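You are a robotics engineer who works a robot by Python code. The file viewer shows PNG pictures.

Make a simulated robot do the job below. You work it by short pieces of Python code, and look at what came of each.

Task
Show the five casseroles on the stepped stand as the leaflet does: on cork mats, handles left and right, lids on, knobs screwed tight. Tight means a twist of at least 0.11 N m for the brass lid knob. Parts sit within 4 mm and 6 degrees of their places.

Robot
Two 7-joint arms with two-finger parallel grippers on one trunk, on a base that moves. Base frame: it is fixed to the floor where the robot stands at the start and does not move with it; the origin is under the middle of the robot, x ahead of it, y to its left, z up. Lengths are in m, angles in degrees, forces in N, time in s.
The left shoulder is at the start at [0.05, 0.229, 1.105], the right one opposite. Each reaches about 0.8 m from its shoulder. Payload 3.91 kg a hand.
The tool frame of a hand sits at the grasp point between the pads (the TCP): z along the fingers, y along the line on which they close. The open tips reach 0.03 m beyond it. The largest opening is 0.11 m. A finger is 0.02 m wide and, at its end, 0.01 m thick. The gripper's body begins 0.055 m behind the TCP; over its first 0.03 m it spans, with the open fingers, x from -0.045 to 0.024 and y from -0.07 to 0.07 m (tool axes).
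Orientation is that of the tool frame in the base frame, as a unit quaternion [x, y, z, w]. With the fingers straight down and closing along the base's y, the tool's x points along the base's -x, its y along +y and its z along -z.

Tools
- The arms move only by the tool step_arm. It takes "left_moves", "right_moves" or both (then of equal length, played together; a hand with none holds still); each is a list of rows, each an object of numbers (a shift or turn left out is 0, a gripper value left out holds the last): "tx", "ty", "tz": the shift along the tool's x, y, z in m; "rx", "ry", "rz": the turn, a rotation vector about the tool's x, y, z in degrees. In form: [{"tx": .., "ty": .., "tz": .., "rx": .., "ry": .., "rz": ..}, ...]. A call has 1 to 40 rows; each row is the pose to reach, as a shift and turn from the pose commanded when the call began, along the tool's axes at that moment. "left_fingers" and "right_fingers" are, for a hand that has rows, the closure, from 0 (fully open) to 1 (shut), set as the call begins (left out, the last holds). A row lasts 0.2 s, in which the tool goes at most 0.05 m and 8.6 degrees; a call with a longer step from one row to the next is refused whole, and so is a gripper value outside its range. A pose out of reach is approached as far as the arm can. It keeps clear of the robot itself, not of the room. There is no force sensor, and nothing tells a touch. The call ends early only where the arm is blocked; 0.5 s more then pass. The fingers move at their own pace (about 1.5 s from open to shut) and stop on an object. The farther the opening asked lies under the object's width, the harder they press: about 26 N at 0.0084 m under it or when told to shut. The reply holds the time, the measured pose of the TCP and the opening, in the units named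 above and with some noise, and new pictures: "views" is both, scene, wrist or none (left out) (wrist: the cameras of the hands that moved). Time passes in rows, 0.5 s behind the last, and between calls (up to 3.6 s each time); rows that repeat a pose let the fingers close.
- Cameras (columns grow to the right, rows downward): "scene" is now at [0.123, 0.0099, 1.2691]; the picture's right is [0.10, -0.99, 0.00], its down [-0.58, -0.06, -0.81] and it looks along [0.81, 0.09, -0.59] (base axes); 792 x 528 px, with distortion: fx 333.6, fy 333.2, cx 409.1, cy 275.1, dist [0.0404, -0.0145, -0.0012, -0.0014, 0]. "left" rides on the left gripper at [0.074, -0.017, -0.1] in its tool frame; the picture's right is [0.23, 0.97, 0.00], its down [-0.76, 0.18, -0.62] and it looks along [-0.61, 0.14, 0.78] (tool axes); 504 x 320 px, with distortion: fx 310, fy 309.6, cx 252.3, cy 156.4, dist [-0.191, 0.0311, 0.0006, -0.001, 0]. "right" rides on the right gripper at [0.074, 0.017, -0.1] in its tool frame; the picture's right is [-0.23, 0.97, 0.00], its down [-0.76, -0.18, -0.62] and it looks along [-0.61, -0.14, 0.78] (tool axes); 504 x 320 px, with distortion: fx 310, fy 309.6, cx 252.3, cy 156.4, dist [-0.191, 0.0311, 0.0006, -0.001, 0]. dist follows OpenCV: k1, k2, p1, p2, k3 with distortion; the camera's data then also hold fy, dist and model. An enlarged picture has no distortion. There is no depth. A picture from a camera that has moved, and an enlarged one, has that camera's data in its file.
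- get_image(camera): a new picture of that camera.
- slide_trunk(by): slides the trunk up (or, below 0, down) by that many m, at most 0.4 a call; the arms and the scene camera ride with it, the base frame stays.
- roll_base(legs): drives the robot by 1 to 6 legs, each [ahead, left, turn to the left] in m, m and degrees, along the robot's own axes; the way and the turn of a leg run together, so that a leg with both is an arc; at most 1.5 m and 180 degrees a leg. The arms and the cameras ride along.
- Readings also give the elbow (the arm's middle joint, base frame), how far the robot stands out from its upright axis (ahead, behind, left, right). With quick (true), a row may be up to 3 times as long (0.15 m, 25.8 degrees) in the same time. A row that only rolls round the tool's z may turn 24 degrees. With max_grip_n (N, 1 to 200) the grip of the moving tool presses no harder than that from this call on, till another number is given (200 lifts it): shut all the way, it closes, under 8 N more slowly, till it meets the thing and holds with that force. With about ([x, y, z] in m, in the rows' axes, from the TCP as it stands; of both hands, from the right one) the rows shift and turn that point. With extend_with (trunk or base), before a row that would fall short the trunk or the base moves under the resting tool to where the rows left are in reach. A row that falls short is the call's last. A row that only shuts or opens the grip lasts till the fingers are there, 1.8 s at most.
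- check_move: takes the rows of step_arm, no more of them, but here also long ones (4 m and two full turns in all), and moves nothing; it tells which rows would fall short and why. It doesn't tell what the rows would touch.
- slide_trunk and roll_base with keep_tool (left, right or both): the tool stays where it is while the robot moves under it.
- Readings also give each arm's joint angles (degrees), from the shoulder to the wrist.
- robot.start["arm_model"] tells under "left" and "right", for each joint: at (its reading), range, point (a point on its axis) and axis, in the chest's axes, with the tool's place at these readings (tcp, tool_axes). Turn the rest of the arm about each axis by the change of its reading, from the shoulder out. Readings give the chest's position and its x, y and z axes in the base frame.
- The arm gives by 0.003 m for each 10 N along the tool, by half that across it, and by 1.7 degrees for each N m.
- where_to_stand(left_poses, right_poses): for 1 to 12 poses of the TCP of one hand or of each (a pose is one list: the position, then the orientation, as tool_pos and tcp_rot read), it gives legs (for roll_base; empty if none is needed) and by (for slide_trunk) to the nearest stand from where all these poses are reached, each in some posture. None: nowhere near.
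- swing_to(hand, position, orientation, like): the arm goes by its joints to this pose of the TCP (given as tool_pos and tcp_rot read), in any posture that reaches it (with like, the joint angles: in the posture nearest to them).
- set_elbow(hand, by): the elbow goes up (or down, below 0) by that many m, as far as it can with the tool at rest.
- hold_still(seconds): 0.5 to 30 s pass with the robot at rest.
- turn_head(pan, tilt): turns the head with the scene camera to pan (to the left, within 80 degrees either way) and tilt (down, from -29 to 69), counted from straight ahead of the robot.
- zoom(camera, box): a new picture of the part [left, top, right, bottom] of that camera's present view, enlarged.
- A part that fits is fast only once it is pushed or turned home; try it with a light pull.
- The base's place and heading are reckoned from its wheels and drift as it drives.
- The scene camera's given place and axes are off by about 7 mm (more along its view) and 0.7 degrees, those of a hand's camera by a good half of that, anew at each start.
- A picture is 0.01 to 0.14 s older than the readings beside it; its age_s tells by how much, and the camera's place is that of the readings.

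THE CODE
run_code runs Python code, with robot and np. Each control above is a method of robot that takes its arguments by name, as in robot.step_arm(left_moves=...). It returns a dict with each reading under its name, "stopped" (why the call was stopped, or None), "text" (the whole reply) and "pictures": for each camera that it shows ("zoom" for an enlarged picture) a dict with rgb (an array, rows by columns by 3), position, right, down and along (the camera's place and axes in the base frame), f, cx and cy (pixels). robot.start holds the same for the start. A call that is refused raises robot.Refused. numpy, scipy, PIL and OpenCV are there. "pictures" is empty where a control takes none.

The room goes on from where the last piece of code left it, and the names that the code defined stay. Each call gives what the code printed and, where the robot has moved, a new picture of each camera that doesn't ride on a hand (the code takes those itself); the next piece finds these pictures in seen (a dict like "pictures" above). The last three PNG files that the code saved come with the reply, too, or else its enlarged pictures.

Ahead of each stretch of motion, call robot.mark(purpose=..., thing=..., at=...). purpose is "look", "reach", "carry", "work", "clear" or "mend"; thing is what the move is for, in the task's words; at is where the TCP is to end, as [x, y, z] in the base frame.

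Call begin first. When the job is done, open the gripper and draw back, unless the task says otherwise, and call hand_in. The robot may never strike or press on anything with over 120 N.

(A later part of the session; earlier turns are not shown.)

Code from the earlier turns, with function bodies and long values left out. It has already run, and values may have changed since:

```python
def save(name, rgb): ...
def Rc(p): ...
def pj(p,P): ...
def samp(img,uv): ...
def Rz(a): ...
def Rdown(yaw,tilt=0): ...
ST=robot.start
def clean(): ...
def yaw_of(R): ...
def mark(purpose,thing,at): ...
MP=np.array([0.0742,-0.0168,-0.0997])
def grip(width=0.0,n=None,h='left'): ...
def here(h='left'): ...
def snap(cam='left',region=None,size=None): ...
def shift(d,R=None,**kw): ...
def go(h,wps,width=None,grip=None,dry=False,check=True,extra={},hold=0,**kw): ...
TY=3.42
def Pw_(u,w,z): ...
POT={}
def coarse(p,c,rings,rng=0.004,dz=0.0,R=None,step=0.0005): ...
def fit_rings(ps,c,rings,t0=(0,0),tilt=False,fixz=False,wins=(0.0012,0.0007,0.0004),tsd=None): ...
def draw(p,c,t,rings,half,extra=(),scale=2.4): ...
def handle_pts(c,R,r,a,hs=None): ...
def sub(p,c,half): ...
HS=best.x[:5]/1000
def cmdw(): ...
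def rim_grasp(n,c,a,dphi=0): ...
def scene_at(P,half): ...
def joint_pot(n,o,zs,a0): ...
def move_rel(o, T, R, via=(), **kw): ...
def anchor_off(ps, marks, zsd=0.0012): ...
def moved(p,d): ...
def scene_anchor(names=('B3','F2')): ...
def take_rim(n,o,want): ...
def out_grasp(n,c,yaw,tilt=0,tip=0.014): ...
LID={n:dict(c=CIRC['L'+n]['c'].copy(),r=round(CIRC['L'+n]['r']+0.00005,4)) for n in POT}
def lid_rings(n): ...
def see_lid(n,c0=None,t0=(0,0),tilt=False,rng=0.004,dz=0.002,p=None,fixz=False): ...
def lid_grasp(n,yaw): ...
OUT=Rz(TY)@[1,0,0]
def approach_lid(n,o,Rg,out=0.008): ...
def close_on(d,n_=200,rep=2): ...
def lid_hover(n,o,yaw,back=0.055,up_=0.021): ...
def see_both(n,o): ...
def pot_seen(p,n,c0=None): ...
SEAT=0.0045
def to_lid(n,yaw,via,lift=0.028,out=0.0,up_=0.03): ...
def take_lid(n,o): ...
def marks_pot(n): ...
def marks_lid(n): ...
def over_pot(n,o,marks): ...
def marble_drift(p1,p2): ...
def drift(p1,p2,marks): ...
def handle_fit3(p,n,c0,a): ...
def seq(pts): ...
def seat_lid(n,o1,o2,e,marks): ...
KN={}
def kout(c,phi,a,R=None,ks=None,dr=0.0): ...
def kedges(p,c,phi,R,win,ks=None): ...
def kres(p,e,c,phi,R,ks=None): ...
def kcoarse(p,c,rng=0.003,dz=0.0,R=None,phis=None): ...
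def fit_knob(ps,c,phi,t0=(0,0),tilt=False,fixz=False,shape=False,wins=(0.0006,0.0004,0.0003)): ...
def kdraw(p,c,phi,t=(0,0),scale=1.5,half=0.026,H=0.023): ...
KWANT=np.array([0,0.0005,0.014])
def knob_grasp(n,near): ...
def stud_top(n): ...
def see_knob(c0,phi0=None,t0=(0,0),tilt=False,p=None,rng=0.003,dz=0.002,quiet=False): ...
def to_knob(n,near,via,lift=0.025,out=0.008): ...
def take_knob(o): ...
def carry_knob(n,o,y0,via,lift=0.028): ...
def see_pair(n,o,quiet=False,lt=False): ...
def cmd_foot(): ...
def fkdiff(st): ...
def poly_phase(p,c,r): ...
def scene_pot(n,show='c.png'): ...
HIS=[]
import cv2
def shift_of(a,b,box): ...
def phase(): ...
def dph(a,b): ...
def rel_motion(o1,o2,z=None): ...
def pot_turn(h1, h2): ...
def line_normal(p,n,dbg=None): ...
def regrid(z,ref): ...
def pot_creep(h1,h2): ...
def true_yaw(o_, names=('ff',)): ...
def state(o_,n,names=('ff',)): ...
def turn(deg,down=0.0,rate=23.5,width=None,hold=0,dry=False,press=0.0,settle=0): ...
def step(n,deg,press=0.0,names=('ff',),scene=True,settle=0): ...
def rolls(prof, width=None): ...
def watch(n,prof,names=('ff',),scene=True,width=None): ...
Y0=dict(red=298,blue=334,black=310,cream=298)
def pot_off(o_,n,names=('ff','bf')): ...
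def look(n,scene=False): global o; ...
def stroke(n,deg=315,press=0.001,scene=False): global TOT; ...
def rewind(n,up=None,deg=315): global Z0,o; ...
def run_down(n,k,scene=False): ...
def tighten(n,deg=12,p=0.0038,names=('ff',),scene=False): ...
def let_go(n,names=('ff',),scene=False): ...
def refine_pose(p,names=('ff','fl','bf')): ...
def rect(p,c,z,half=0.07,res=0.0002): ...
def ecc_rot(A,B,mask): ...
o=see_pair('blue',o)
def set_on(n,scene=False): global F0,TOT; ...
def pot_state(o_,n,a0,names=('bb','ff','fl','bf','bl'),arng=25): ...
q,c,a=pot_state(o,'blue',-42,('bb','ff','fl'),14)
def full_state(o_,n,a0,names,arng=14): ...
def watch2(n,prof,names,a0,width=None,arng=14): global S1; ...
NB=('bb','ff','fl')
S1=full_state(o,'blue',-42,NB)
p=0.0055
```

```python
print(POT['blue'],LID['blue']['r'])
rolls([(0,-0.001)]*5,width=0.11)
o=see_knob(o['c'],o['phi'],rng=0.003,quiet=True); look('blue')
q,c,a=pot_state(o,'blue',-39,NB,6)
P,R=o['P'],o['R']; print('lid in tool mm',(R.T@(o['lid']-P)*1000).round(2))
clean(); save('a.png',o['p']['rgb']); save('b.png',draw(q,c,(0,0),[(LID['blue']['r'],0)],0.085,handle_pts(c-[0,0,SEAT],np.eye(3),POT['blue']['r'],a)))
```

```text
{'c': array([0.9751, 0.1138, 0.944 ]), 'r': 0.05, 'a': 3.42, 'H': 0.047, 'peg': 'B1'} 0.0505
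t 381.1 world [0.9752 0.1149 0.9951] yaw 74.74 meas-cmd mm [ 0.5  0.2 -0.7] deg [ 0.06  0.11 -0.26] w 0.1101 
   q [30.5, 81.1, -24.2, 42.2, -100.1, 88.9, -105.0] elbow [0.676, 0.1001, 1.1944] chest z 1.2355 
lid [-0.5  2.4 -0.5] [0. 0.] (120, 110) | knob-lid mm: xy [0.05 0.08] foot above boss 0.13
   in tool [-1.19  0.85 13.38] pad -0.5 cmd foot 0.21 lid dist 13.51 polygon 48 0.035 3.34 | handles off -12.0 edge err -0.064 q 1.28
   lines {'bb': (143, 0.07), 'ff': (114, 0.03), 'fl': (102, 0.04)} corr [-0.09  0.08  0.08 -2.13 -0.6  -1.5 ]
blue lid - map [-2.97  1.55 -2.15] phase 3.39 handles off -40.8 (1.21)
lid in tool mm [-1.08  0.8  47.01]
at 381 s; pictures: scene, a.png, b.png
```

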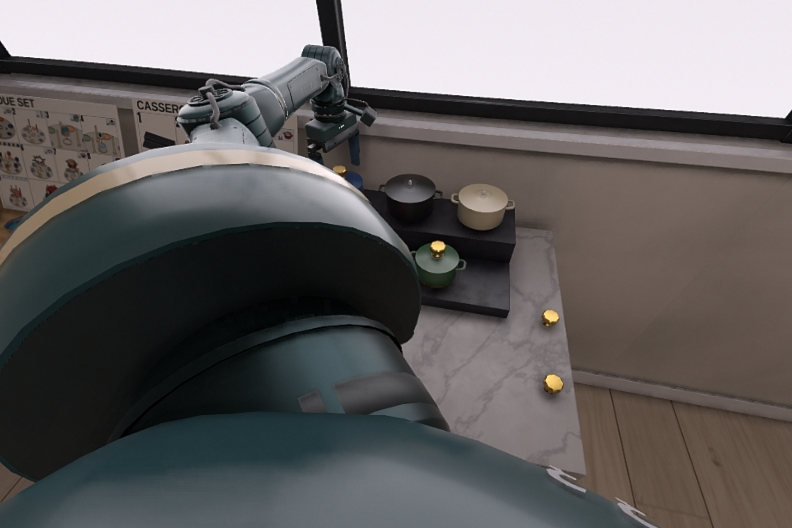

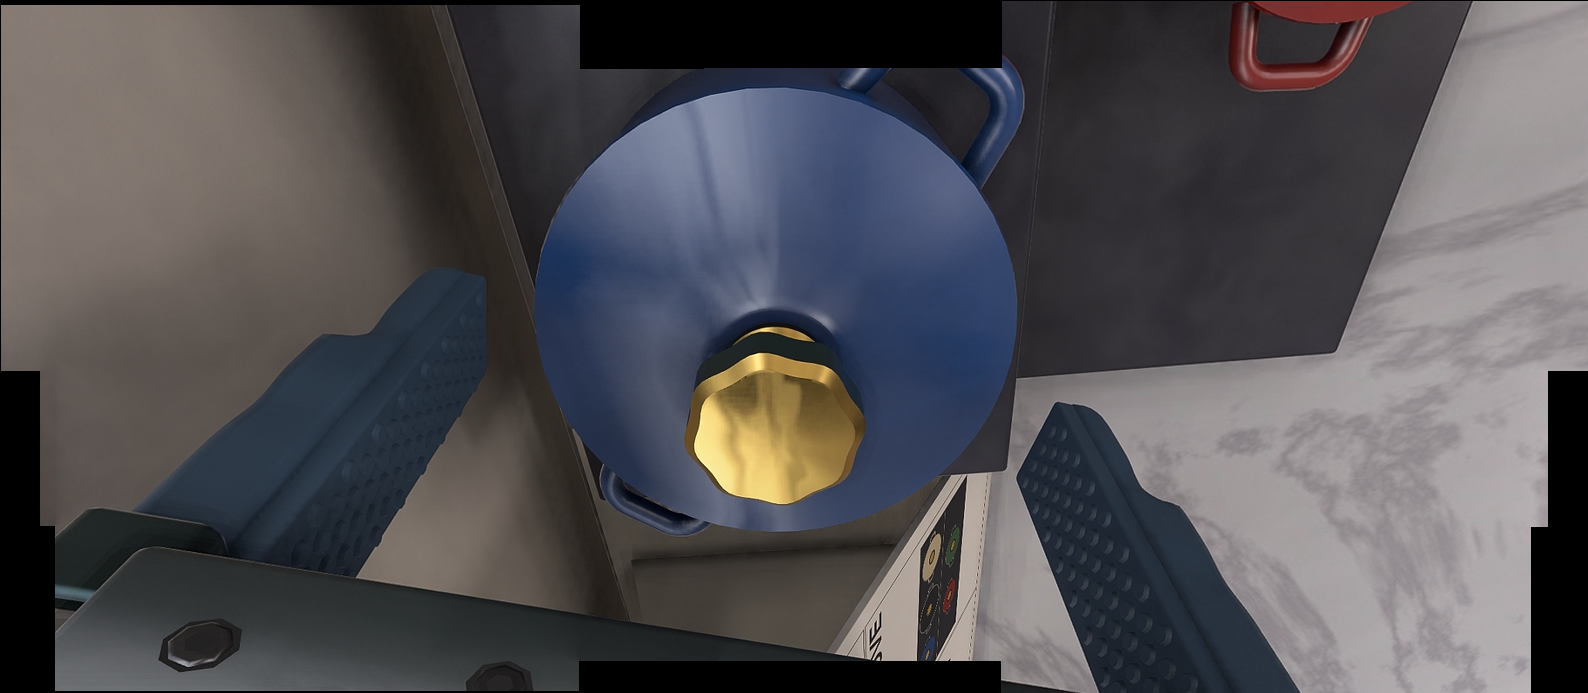

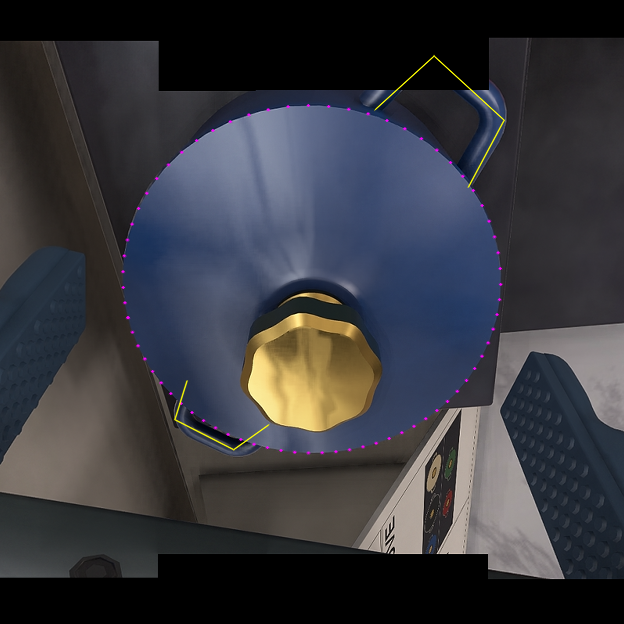

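```python
def see_body(n):
    P,R=here(); p=snap(); rg=[(LID[n]['r'],0)]; c,t,k=fit_rings([p],coarse(p,LID[n]['c'],rg,0.005,0.003),rg)
    print('   lid in tool mm',(R.T@(c-P)*1000).round(2),k,'lid-map',((c-LID[n]['c'])*1000).round(1)); return dict(p=p,P=P,R=R,lid=c,inh=R.T@(c-P))
d=o['R']@(o['R'].T@(o['lid']-o['P'])-[0.0001,0.00055,0.0135]); mark('mend','blue casserole',cmdw()[0]+d)
shift(d,v=0.07,acc=0.2)
b0=see_body('blue'); assert np.abs(b0['inh']-[0.0001,0.00055,0.0135]).max()<0.002
grip(0.0); b1=see_body('blue'); assert 0.094<ST['left_gripper_width']<0.104
rolls([(-3,0),(-8,0),(-11.3,0),(-12,0)]); b2=see_body('blue')
clean(); save('a.png',b1['p']['rgb']); save('b.png',b2['p']['rgb'])
```

```text
t 382.3 world [0.9753 0.117  0.9635] yaw 74.76 meas-cmd mm [0.6 1.1 1.3] deg [ 0.09  0.1  -0.24] w 0.1101 
   q [27.8, 77.8, -21.4, 39.1, -102.3, 86.1, -106.7] elbow [0.6784, 0.094, 1.1799] chest z 1.2337 
   lid in tool mm [ 0.94  0.65 14.39] (117, 108) lid-map [-0.7  2.5  0.6]
t 383.3 world [0.9739 0.1164 0.964 ] yaw 75.06 meas-cmd mm [-0.8  0.4  1.8] deg [0.09 0.11 0.06] w 0.1001 
   q [27.9, 77.8, -21.5, 39.2, -102.2, 86.1, -106.5] elbow [0.6784, 0.094, 1.1799] chest z 1.2337 
   lid in tool mm [ 0.86  0.57 13.97] (112, 103) lid-map [-2.   1.9  1.5]
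t 384.6 world [0.9742 0.1165 0.9638] yaw 87.09 meas-cmd mm [-0.5  0.6  1.6] deg [0.09 0.1  0.09] w 0.1001 
   q [27.6, 77.9, -21.4, 39.3, -102.1, 86.0, -94.4] elbow [0.6784, 0.094, 1.1799] chest z 1.2337 
   lid in tool mm [ 0.86  0.55 13.96] (111, 105) lid-map [-1.5  1.9  1.3]
at 385 s; pictures: scene, a.png, b.png
```

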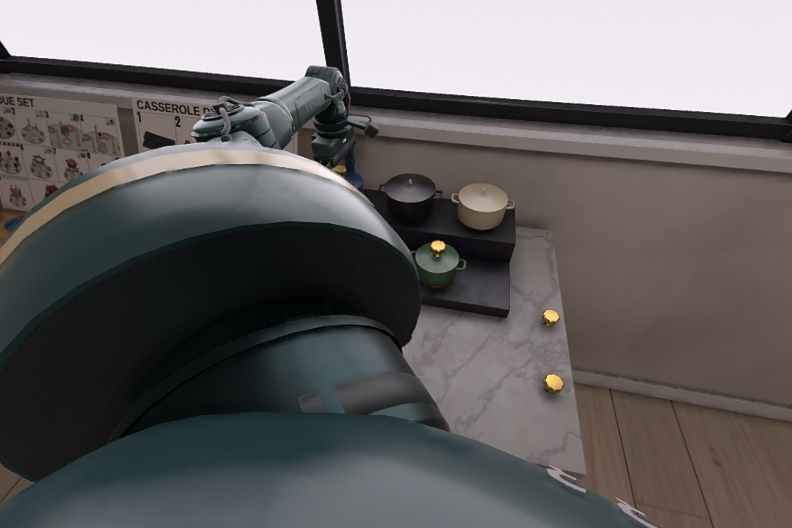

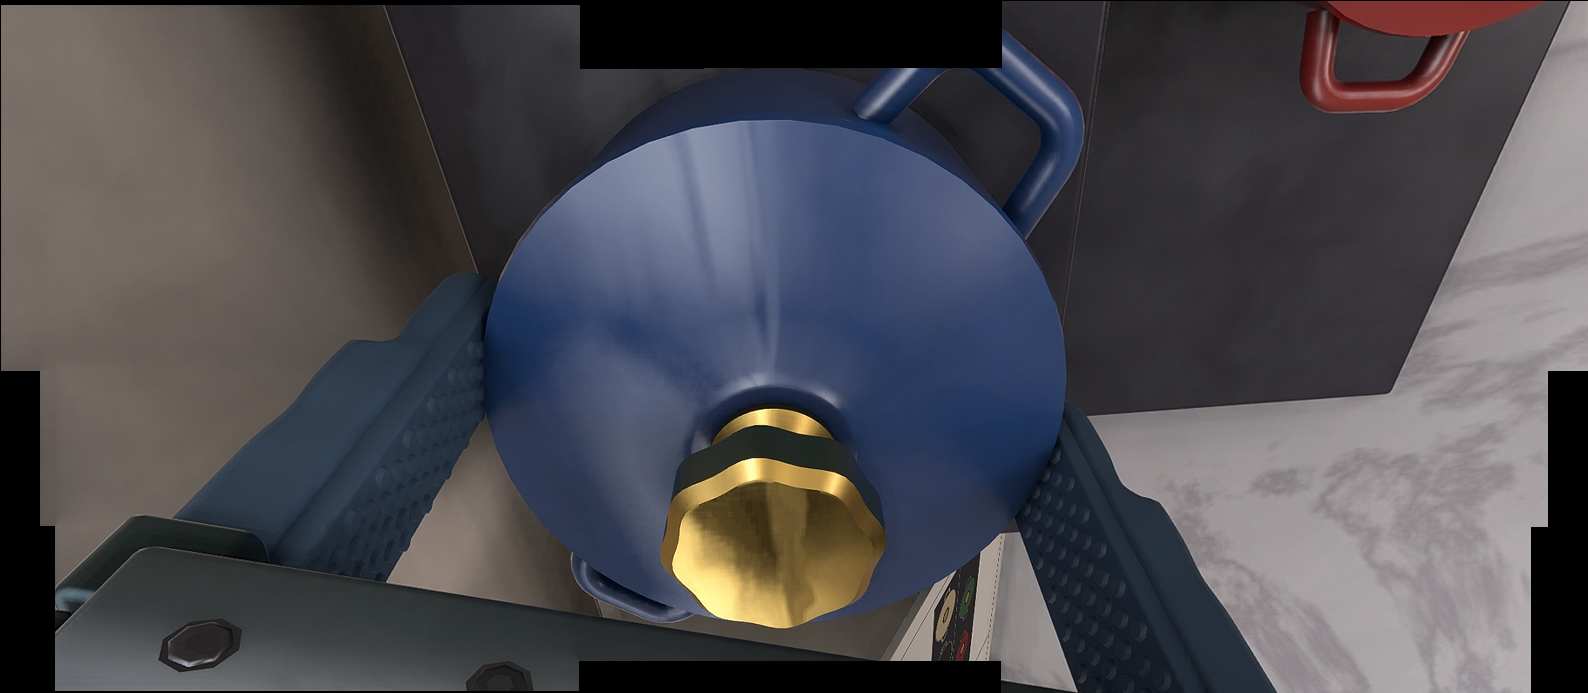

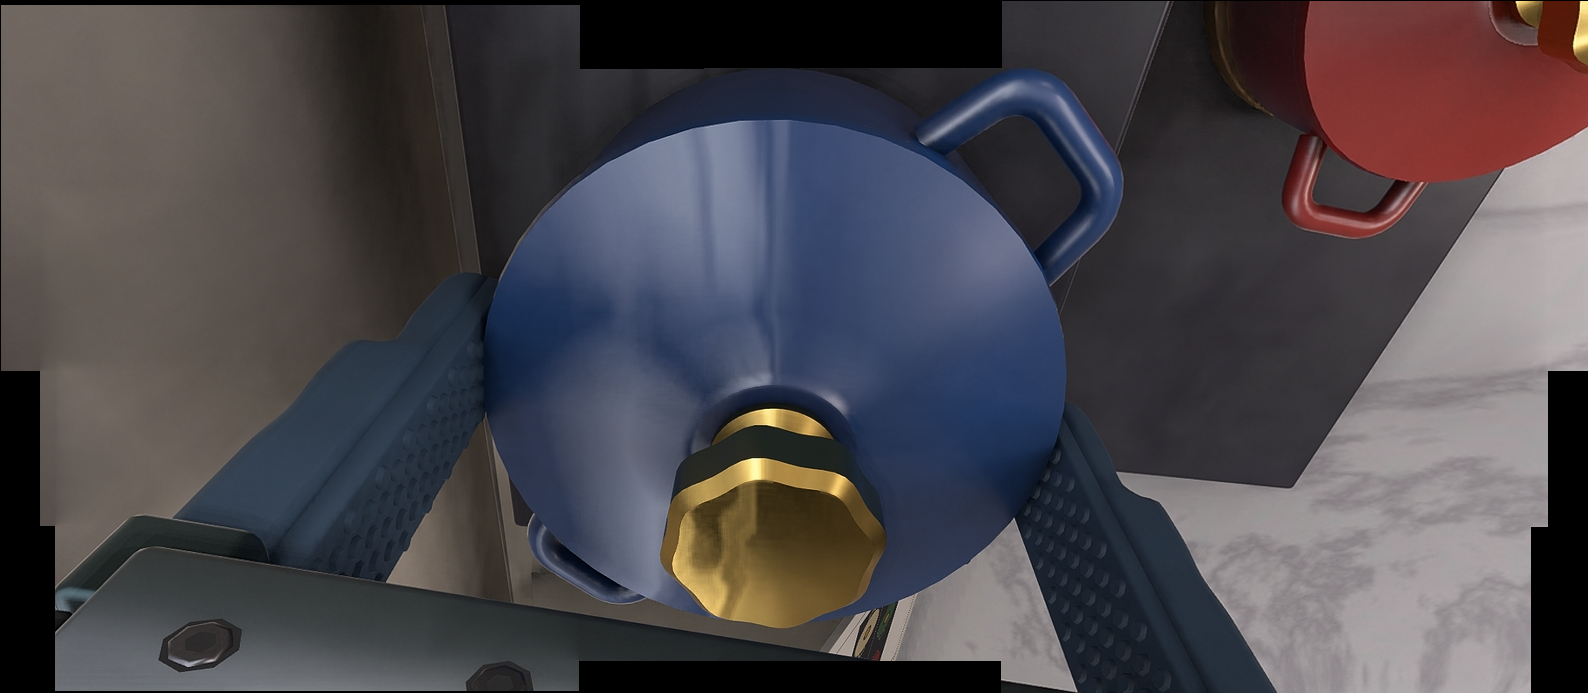

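```python
P,R=b2['P'],b2['R']; C=P+R@MP
z=scene_at(C+[0,0.02,-0.01],0.07)
im=z['rgb'].astype(np.uint8).copy()
def line(im,p,A,B,col):
    u=pj(p,np.linspace(A,B,20)); cv2.polylines(im,[u.round().astype(np.int32)],False,col,1)
for k,col in enumerate([(255,0,0),(0,255,0),(0,0,255)]): line(im,z,C,C+0.03*(R[:,k]),col)
for zz in(1.02,1.049): line(im,z,Pw_(0.577,-0.1,zz),Pw_(0.577,0.2,zz),(255,255,0))
clean(); save('a.png',im); print(C,MP)
q,c,a=pot_state(b2,'blue',-39,NB,6)
save('b.png',draw(q,c,(0,0),[(LID['blue']['r'],0)],0.085,handle_pts(c-[0,0,SEAT],np.eye(3),POT['blue']['r'],a)))
```

```text
[0.9874 0.0414 1.0634] [ 0.0742 -0.0168 -0.0997]
   lines {'bb': (98, 0.04), 'ff': (122, 0.02), 'fl': (52, 0.03)} corr [-0.03 -0.07 -0.34  0.54 -2.45  0.45]
blue lid - map [-0.4  -0.59  1.7 ] phase 0.03 handles off -33.4 (1.11)
at 385 s; pictures: a.png, b.png
```

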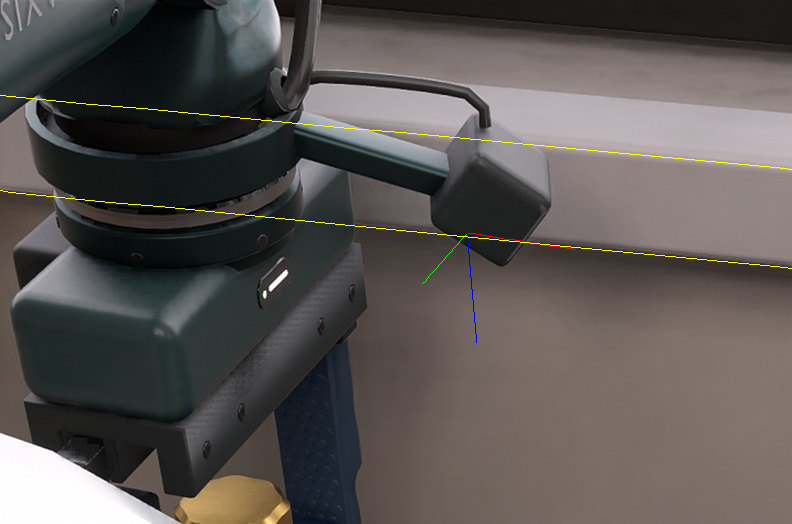

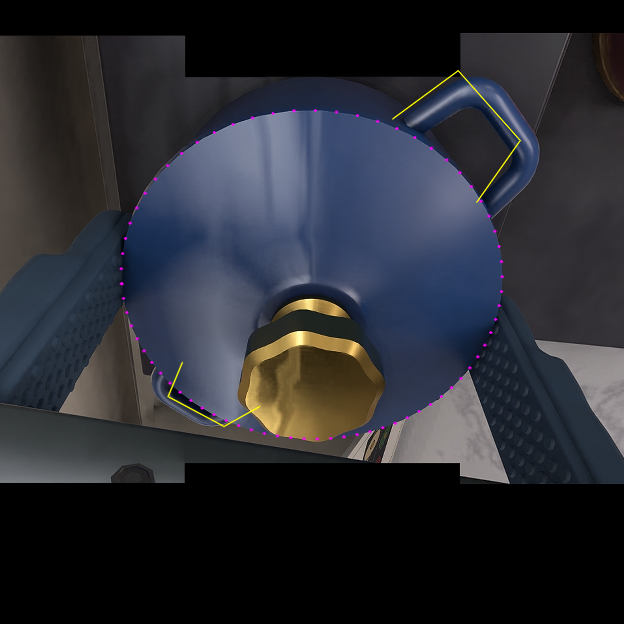

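```python
def handles2(p,n,c,a0,arng=14):
    # both flanks of each tube must show an edge; height and side shift are searched too
    q,g=sub(p,c,0.11); best=[]
    for a in a0+np.arange(-arng,arng+.01,0.25):
        sc=[]
        for dz in(-0.001,0,0.001):
            A_,B_=[],[]
            for L in handle_pts(c+[0,0,dz],np.eye(3),POT[n]['r'],a,HS):
                for i,(t0,t1) in enumerate(((0.3,0.85),(0.15,0.85),(0.15,0.7))):
                    A,B=L[i],L[i+1]; X=A+np.linspace(t0,t1,8)[:,None]*(B-A); nn=np.cross(B-A,X-p['position']); nn/=np.linalg.norm(nn,axis=1,keepdims=True)
                    A_.append(X+nn*HS[4]); B_.append(X-nn*HS[4])
            ga,gb=[np.minimum(samp(g,pj(q,np.vstack(Z))[None])[0],12) for Z in(A_,B_)]; sc.append(np.sqrt(ga*gb).mean())
        best.append((max(sc),a))
    s,a=max(best); return a,s/np.median([b[0] for b in best])
def pot_state(o_,n,a0,names=('bb','ff','fl','bf','bl'),arng=14,show=None):
    q=refine_pose(o_['p'],names); rg=[(LID[n]['r'],0)]; c,t,k=fit_rings([q],coarse(q,LID[n]['c'],rg,0.005,0.003),rg)
    a=handles2(q,n,c-[0,0,SEAT],TY+a0,arng)
    print(n,'lid - map',((c-LID[n]['c'])*1000).round(2),'phase %.2f'%poly_phase(q,c,LID[n]['r'])[2],'handles off %.1f (%.2f)'%(a[0]-TY,a[1]))
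    if show: save(show,draw(q,c,(0,0),rg,LID[n]['r']+0.035,handle_pts(c-[0,0,SEAT],np.eye(3),POT[n]['r'],a[0])))
    return q,c,a[0]
for b in(b1,b2): pot_state(b,'blue',-39,NB)
def spin(deg,inh,wmax=30):
    P,R=cmdw(); piv=P+R@np.r_[inh[:2]-[0.0001,0.00055],0]; Q=Rz(deg); go('left',[(piv+Q@(P-piv),Q@R)],wmax=wmax)
spin(56,b2['inh']); b3=see_body('blue')
clean(); save('a.png',b3['p']['rgb']); q,c,a=pot_state(b3,'blue',-8,NB+('bf',),20,'b.png')
```

```text
lines {'bb': (94, 0.02), 'ff': (131, 0.03), 'fl': (93, 0.03)} corr [-0.03 -0.04 -0.08  1.47 -2.5   0.21]
blue lid - map [-0.27 -0.71  1.67] phase 3.17 handles off -38.8 (1.41)
   lines {'bb': (98, 0.04), 'ff': (122, 0.02), 'fl': (52, 0.03)} corr [-0.03 -0.07 -0.34  0.54 -2.45  0.45]
blue lid - map [-0.4  -0.59  1.7 ] phase 0.03 handles off -38.5 (1.36)
t 387.6 world [0.9725 0.1154 0.9626] yaw 142.87 meas-cmd mm [-1.6 -0.2  0.3] deg [ 0.    0.24 -0.13] w 0.1001 
   q [26.9, 78.0, -20.9, 39.7, -101.7, 86.0, -38.3] elbow [0.6776, 0.0965, 1.1779] chest z 1.2337 
   lid in tool mm [ 0.86  0.57 13.94] (116, 109) lid-map [-2.3  0.6  0.1]
   lines {'bb': (91, 0.1), 'ff': (115, 0.04), 'bf': (104, 0.34)} corr [-0.2  -0.61 -0.15 -0.07 -0.07  3.96]
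blue lid - map [-1.15  0.36  2.84] phase 3.48 handles off -8.8 (1.63)
at 388 s; pictures: scene, a.png, b.png
```

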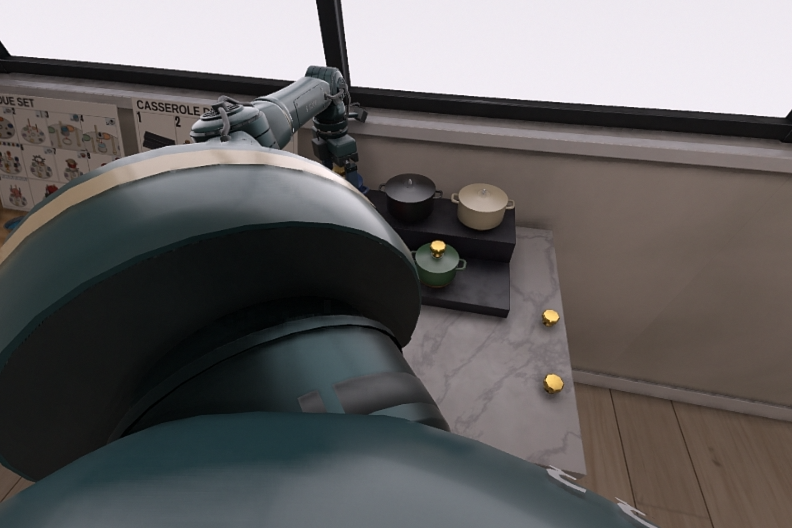

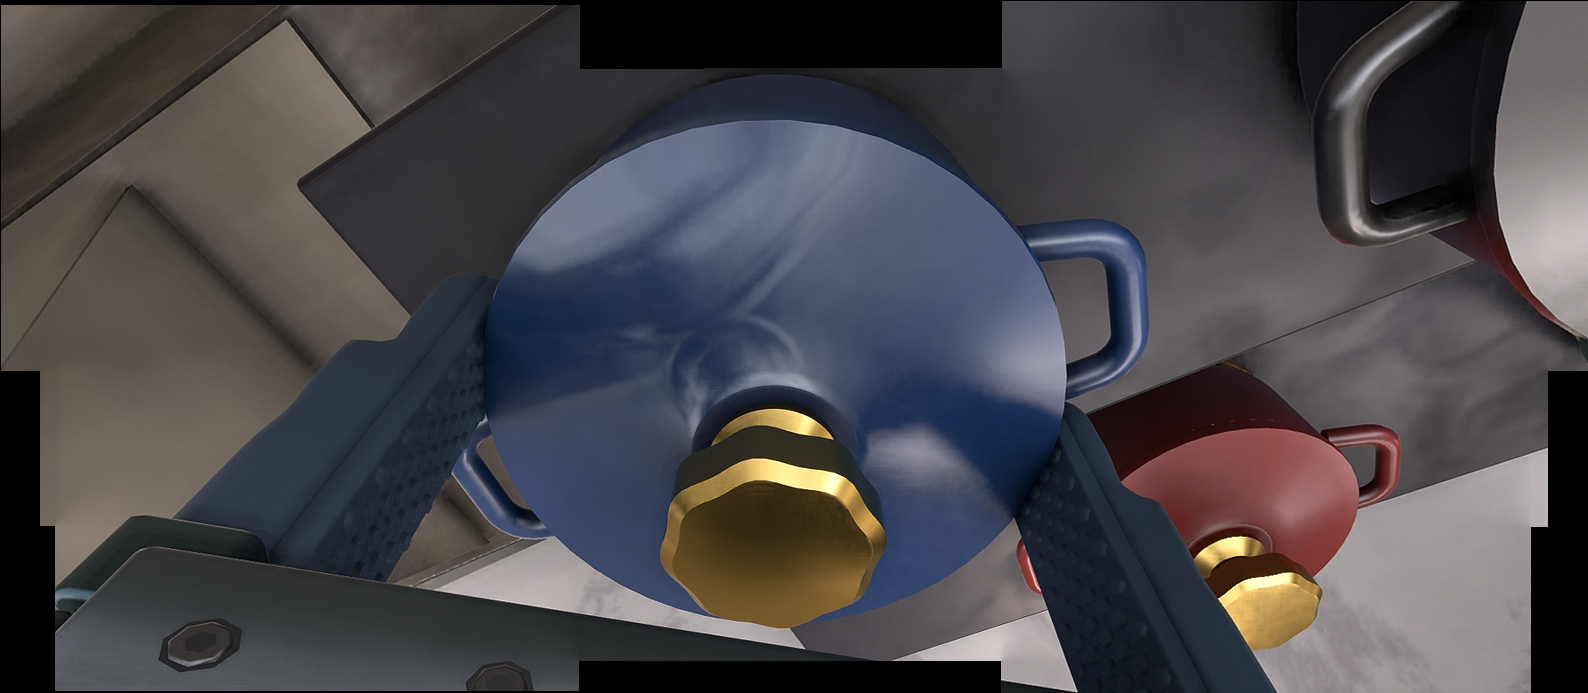

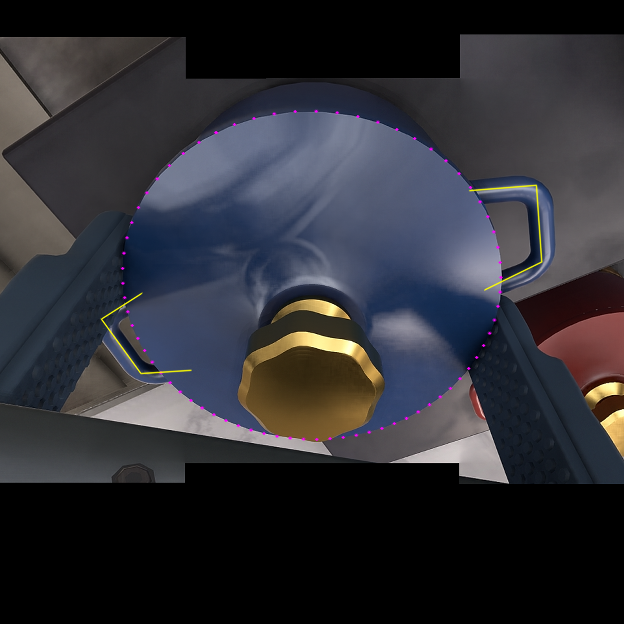

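```python
spin(8.3,b3['inh'],wmax=15); b4=see_body('blue')
clean(); save('a.png',b4['p']['rgb']); q,c,a=pot_state(b4,'blue',0,('bb','ff','bl'),10,'b.png')
z=scene_at(POT['blue']['c']+[0,-0.03,0],0.06); save('c.png',z['rgb'])
```

```text
t 388.9 world [0.974  0.1157 0.9618] yaw 151.00 meas-cmd mm [ 0.   0.2 -0.4] deg [-0.05  0.25 -0.3 ] w 0.1001 
   q [27.5, 77.8, -21.0, 39.5, -102.2, 86.3, -30.2] elbow [0.6774, 0.0965, 1.1771] chest z 1.2336 
   lid in tool mm [ 0.86  0.58 13.96] (110, 107) lid-map [-0.7  1.  -0.7]
   lines {'bb': (69, 0.1), 'ff': (127, 0.07), 'bl': (69, 0.05)} corr [-0.2   0.36 -0.25  1.63 -0.46 -0.33]
blue lid - map [ 0.36  0.35 -0.48] phase 3.79 handles off -1.0 (1.33)
at 389 s; pictures: scene, a.png, b.png, c.png
```

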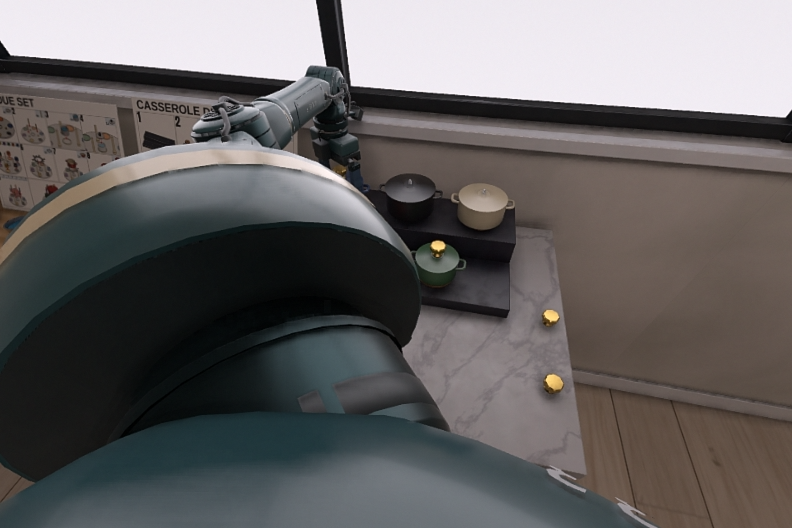

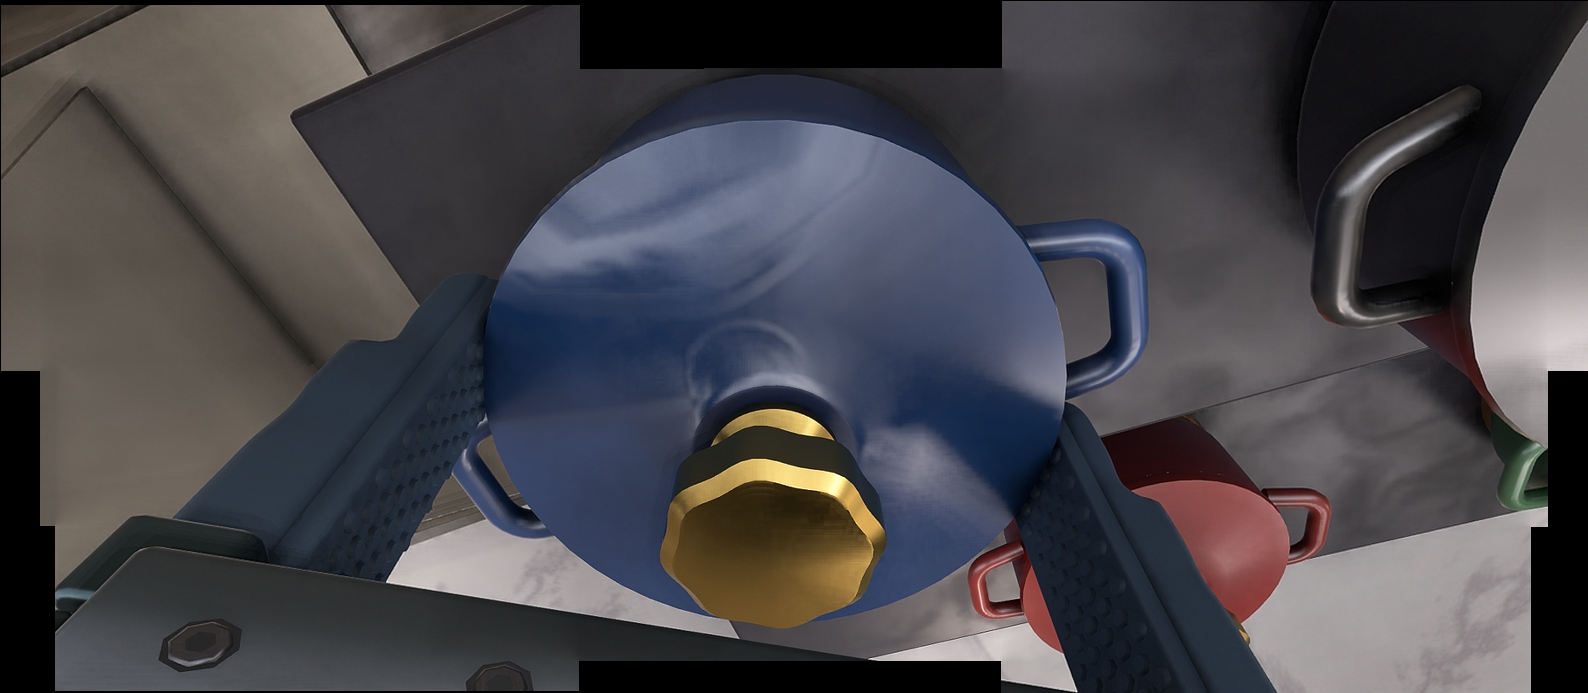

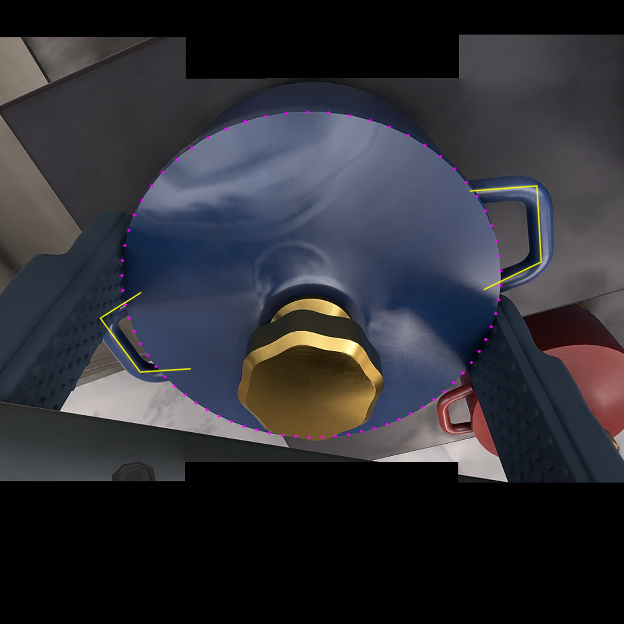

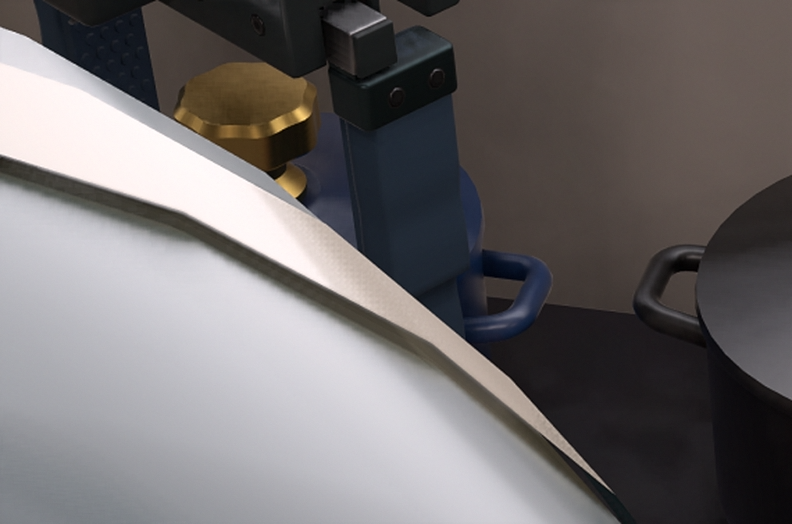

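```python
Tg,Rg,yk=knob_grasp('k4',200); P,R=cmdw(); mark('reach','brass lid knob',Tg)
V=P+0.42*(Tg-P); V[2]=1.015
go('left',[(P+[0,0,0.072],R,0.02),(V,Rdown(151.3+0.42*(yk-151.3)),0.12),(Tg+OUT*0.008+[0,0,0.042],Rg,0.018),(Tg+[0,0,0.02],Rg)],width=0.11,hold=2)
o=see_knob(KN['k4']['c'],KN['k4']['phi'])
z=scene_at(POT['blue']['c']+[0,-0.03,0],0.06); save('c.png',z['rgb'])
```

```text
t 394.1 world [ 0.6553 -0.3966  0.8574] yaw -156.20 meas-cmd mm [-0.2  0.3 -0.6] deg [ 0.09 -0.04 -0.23] w 0.11 
   q [33.7, 31.7, -49.8, 100.7, -134.4, 99.1, 115.8] elbow [0.656, -0.0954, 1.0157] chest z 1.2342 
knob [ 0.6561 -0.3984  0.8233] tilt [0. 0.] flat-pad 0.3 (127, 126) in tool mm [-0.03  1.93 34.05]
at 394 s; pictures: scene, a.png, b.png, c.png
```

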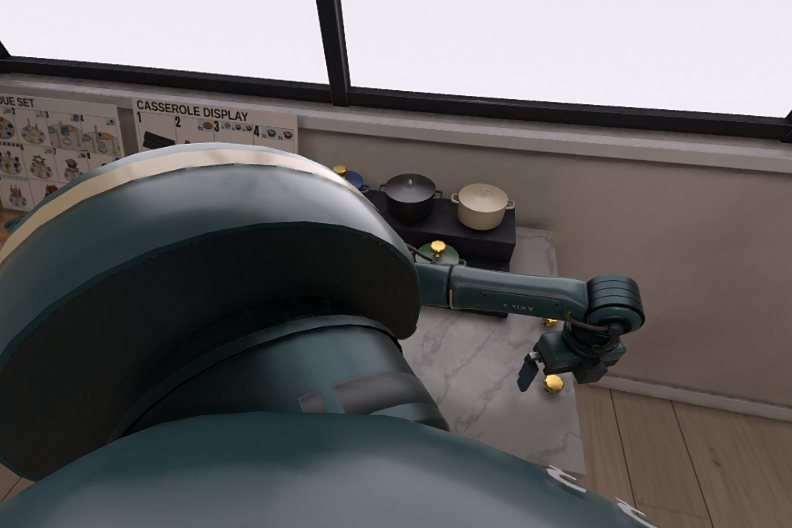

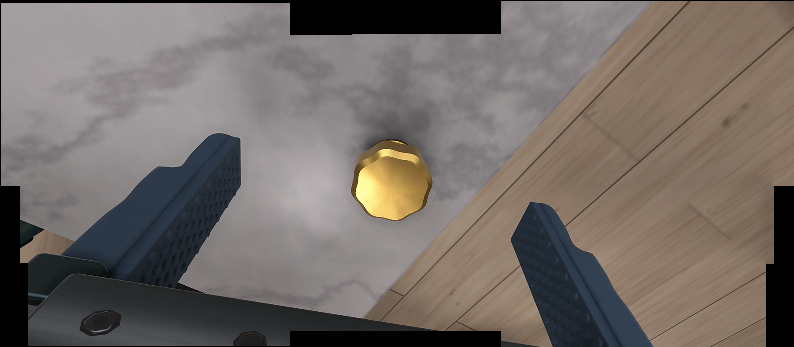

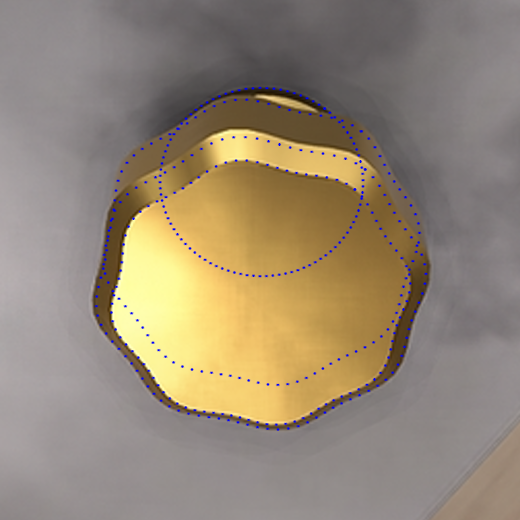

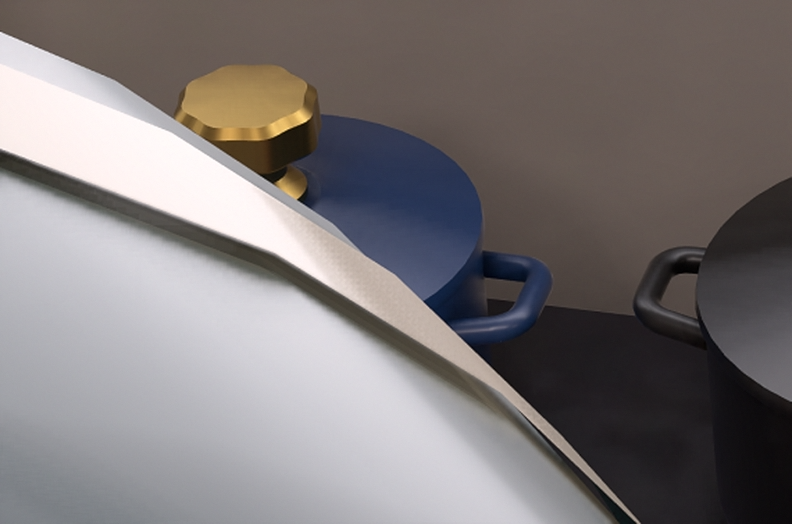

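```python
def take_knob(o):
    assert np.abs(o['inh'][:2]).max()<0.004 and o['k'][1]>70
    P,R=cmdw(); shift(o['R']@(o['inh']-KWANT),Rz(o['rel'])@R,v=0.06,acc=0.2,width=0.048)
    o=see_knob(o['c'],o['phi']); assert np.abs(o['inh']-KWANT).max()<0.003
    grip(0.0,200); o=see_knob(o['c'],o['phi'],tilt=True); assert 0.025<ST['left_gripper_width']<0.034
    return o
o=take_knob(o)
P,R=cmdw(); T=stud_top('black'); y=yaw_of(R)%360
V=P+0.52*(T-P); V[2]=1.015
carry_knob('black',o,Y0['black'],[(V,Rdown(y+0.56*(Y0['black']-y)),0.10)])
o=see_pair('black',o); Z0=cmdw()[0][2]-o['e'][2]; look('black',True)
```

```text
t 395.2 world [ 0.6558 -0.3977  0.8383] yaw -155.79 meas-cmd mm [-0.3  0.5  0.4] deg [ 0.25  0.03 -0.15] w 0.0484 
   q [32.8, 30.9, -50.8, 97.7, -135.9, 96.3, 115.1] elbow [0.6498, -0.0947, 1.0094] chest z 1.2342 
knob [ 0.6557 -0.3976  0.8244] tilt [0. 0.] flat-pad -0.0 (126, 125) in tool mm [-0.12 -0.15 13.94]
t 396.0 world [ 0.6556 -0.3977  0.8383] yaw -155.81 meas-cmd mm [-0.5  0.5  0.4] deg [ 0.25  0.03 -0.17] w 0.031 
   q [32.8, 30.9, -50.8, 97.7, -135.9, 96.3, 115.1] elbow [0.6498, -0.0947, 1.0094] chest z 1.2342 
knob [ 0.6557 -0.3982  0.8248] tilt [0.06 0.02] flat-pad -0.0 (127, 126) in tool mm [-0.15  0.54 13.52]
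t 400.0 world [ 0.9817 -0.0524  1.0168] yaw -50.07 meas-cmd mm [-1.8 -1.4 -0. ] deg [-0.04  0.08 -0.07] w 0.031 
   q [45.1, 67.9, -23.6, 57.5, -116.1, 100.7, 151.6] elbow [0.7021, 0.0487, 1.1577] chest z 1.2348 
knob [ 0.9822 -0.0521  1.0035] tilt [0. 0.] flat-pad -0.0 (124, 122) in tool mm [-0.08  0.52 13.38]
lid [-1.1  0.3  0.3] [0. 0.] (78, 75) | knob-lid mm: xy [-0.77 -1.62] foot above boss 13.88
lid [-1.1  0.3  0.3] [0. 0.] (77, 74) | knob-lid mm: xy [-0.76 -1.63] foot above boss 13.85
   in tool [-0.09  0.52 13.4 ] pad -0.0 cmd foot 13.88 lid dist 27.25 polygon 48 0.051 7.18 | handles off -0.8 edge err -0.046 q 1.32
black scene: lid off map [-1.   0.5] handles 3.2 (7.9/5.6) polygon (48, np.float64(0.045), np.float64(6.98), 1268)
at 400 s; pictures: scene, b.png, c.png, a.png
```

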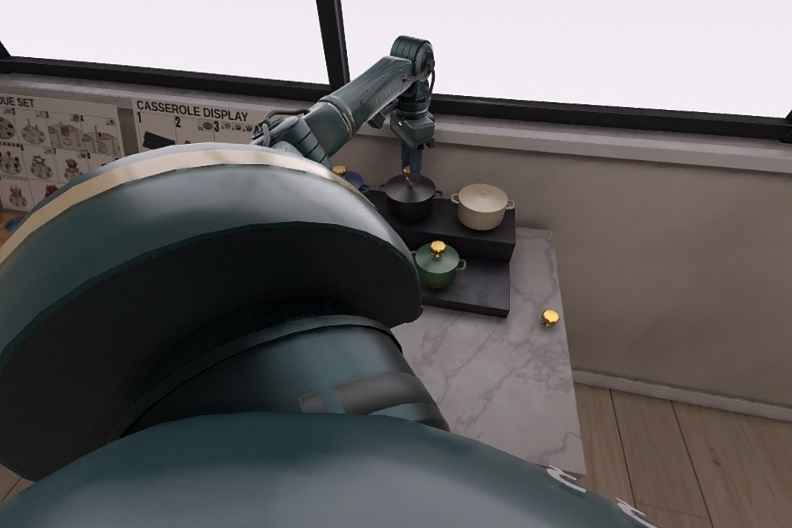

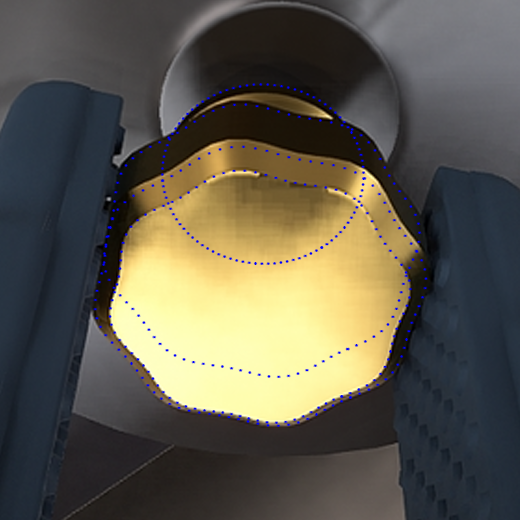

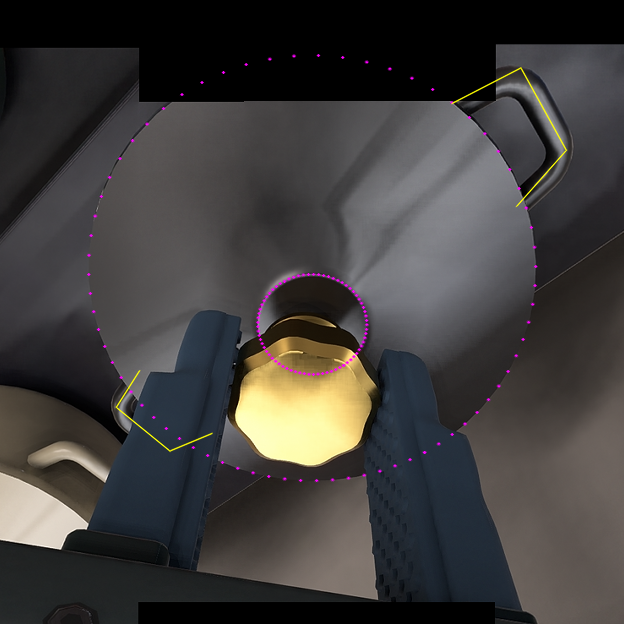

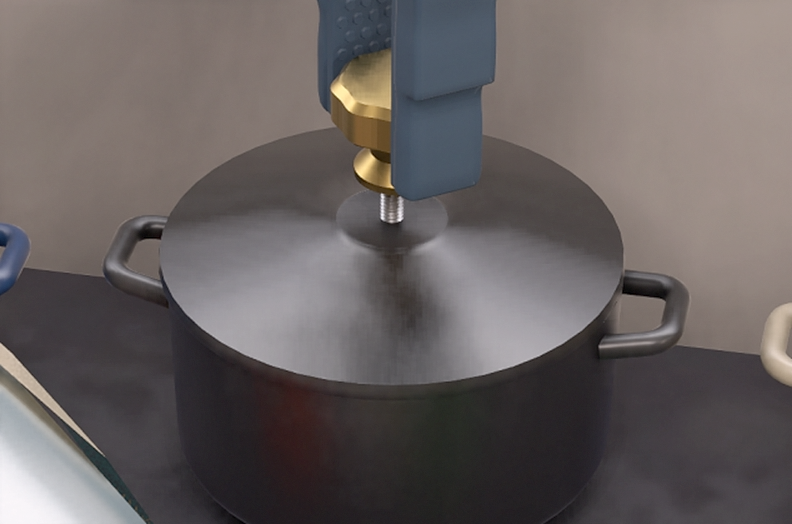

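```python
set_on('black',True); I0=len(HIS)-1; stroke('black',press=0.0,scene=True)
```

```text
t 401.0 world [ 0.9836 -0.0517  1.006 ] yaw -50.04 meas-cmd mm [-0.7 -2.3  0.2] deg [-0.03  0.24 -0.04] w 0.031 
   q [44.1, 67.7, -23.6, 56.7, -115.9, 99.3, 151.1] elbow [0.7016, 0.0455, 1.1533] chest z 1.2349 
lid [-0.  -0.7 -1.1] [0. 0.] (75, 73) | knob-lid mm: xy [0.02 0.04] foot above boss 4.30
   in tool [-0.14  0.52 13.47] pad 0.1 cmd foot 2.82 lid dist 17.77 polygon 48 0.044 7.25 | handles off -5.6 edge err 0.047 q 1.27
black scene: lid off map [-0.5  0.6] handles 3.4 (7.9/5.6) polygon (48, np.float64(0.048), np.float64(7.05), 1271)
t 404.4 world [ 0.9835 -0.0509  1.0066] yaw -5.05 meas-cmd mm [-0.8 -1.5  1.7] deg [-0.22  0.18 -0.05] w 0.031 
   q [54.4, 72.5, -44.8, 56.2, -104.1, 93.3, -162.0] elbow [0.7028, 0.0547, 1.1854] chest z 1.2341 
lid [-0.5  0.3  0.3] [0. 0.] (80, 77) | knob-lid mm: xy [0.14 0.07] foot above boss 3.38
   in tool [-0.21  0.54 13.58] pad 0.1 cmd foot 1.95 lid dist 16.95 polygon 48 0.049 6.47 | handles off -0.2 edge err None q 1.41
black scene: lid off map [-0.3  0.8] handles 3.2 (8.2/5.7) polygon (48, np.float64(0.046), np.float64(6.8), 1181)
== total 315 down 0.92 of 0.88 mm
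at 404 s; pictures: scene, b.png, c.png, a.png
```

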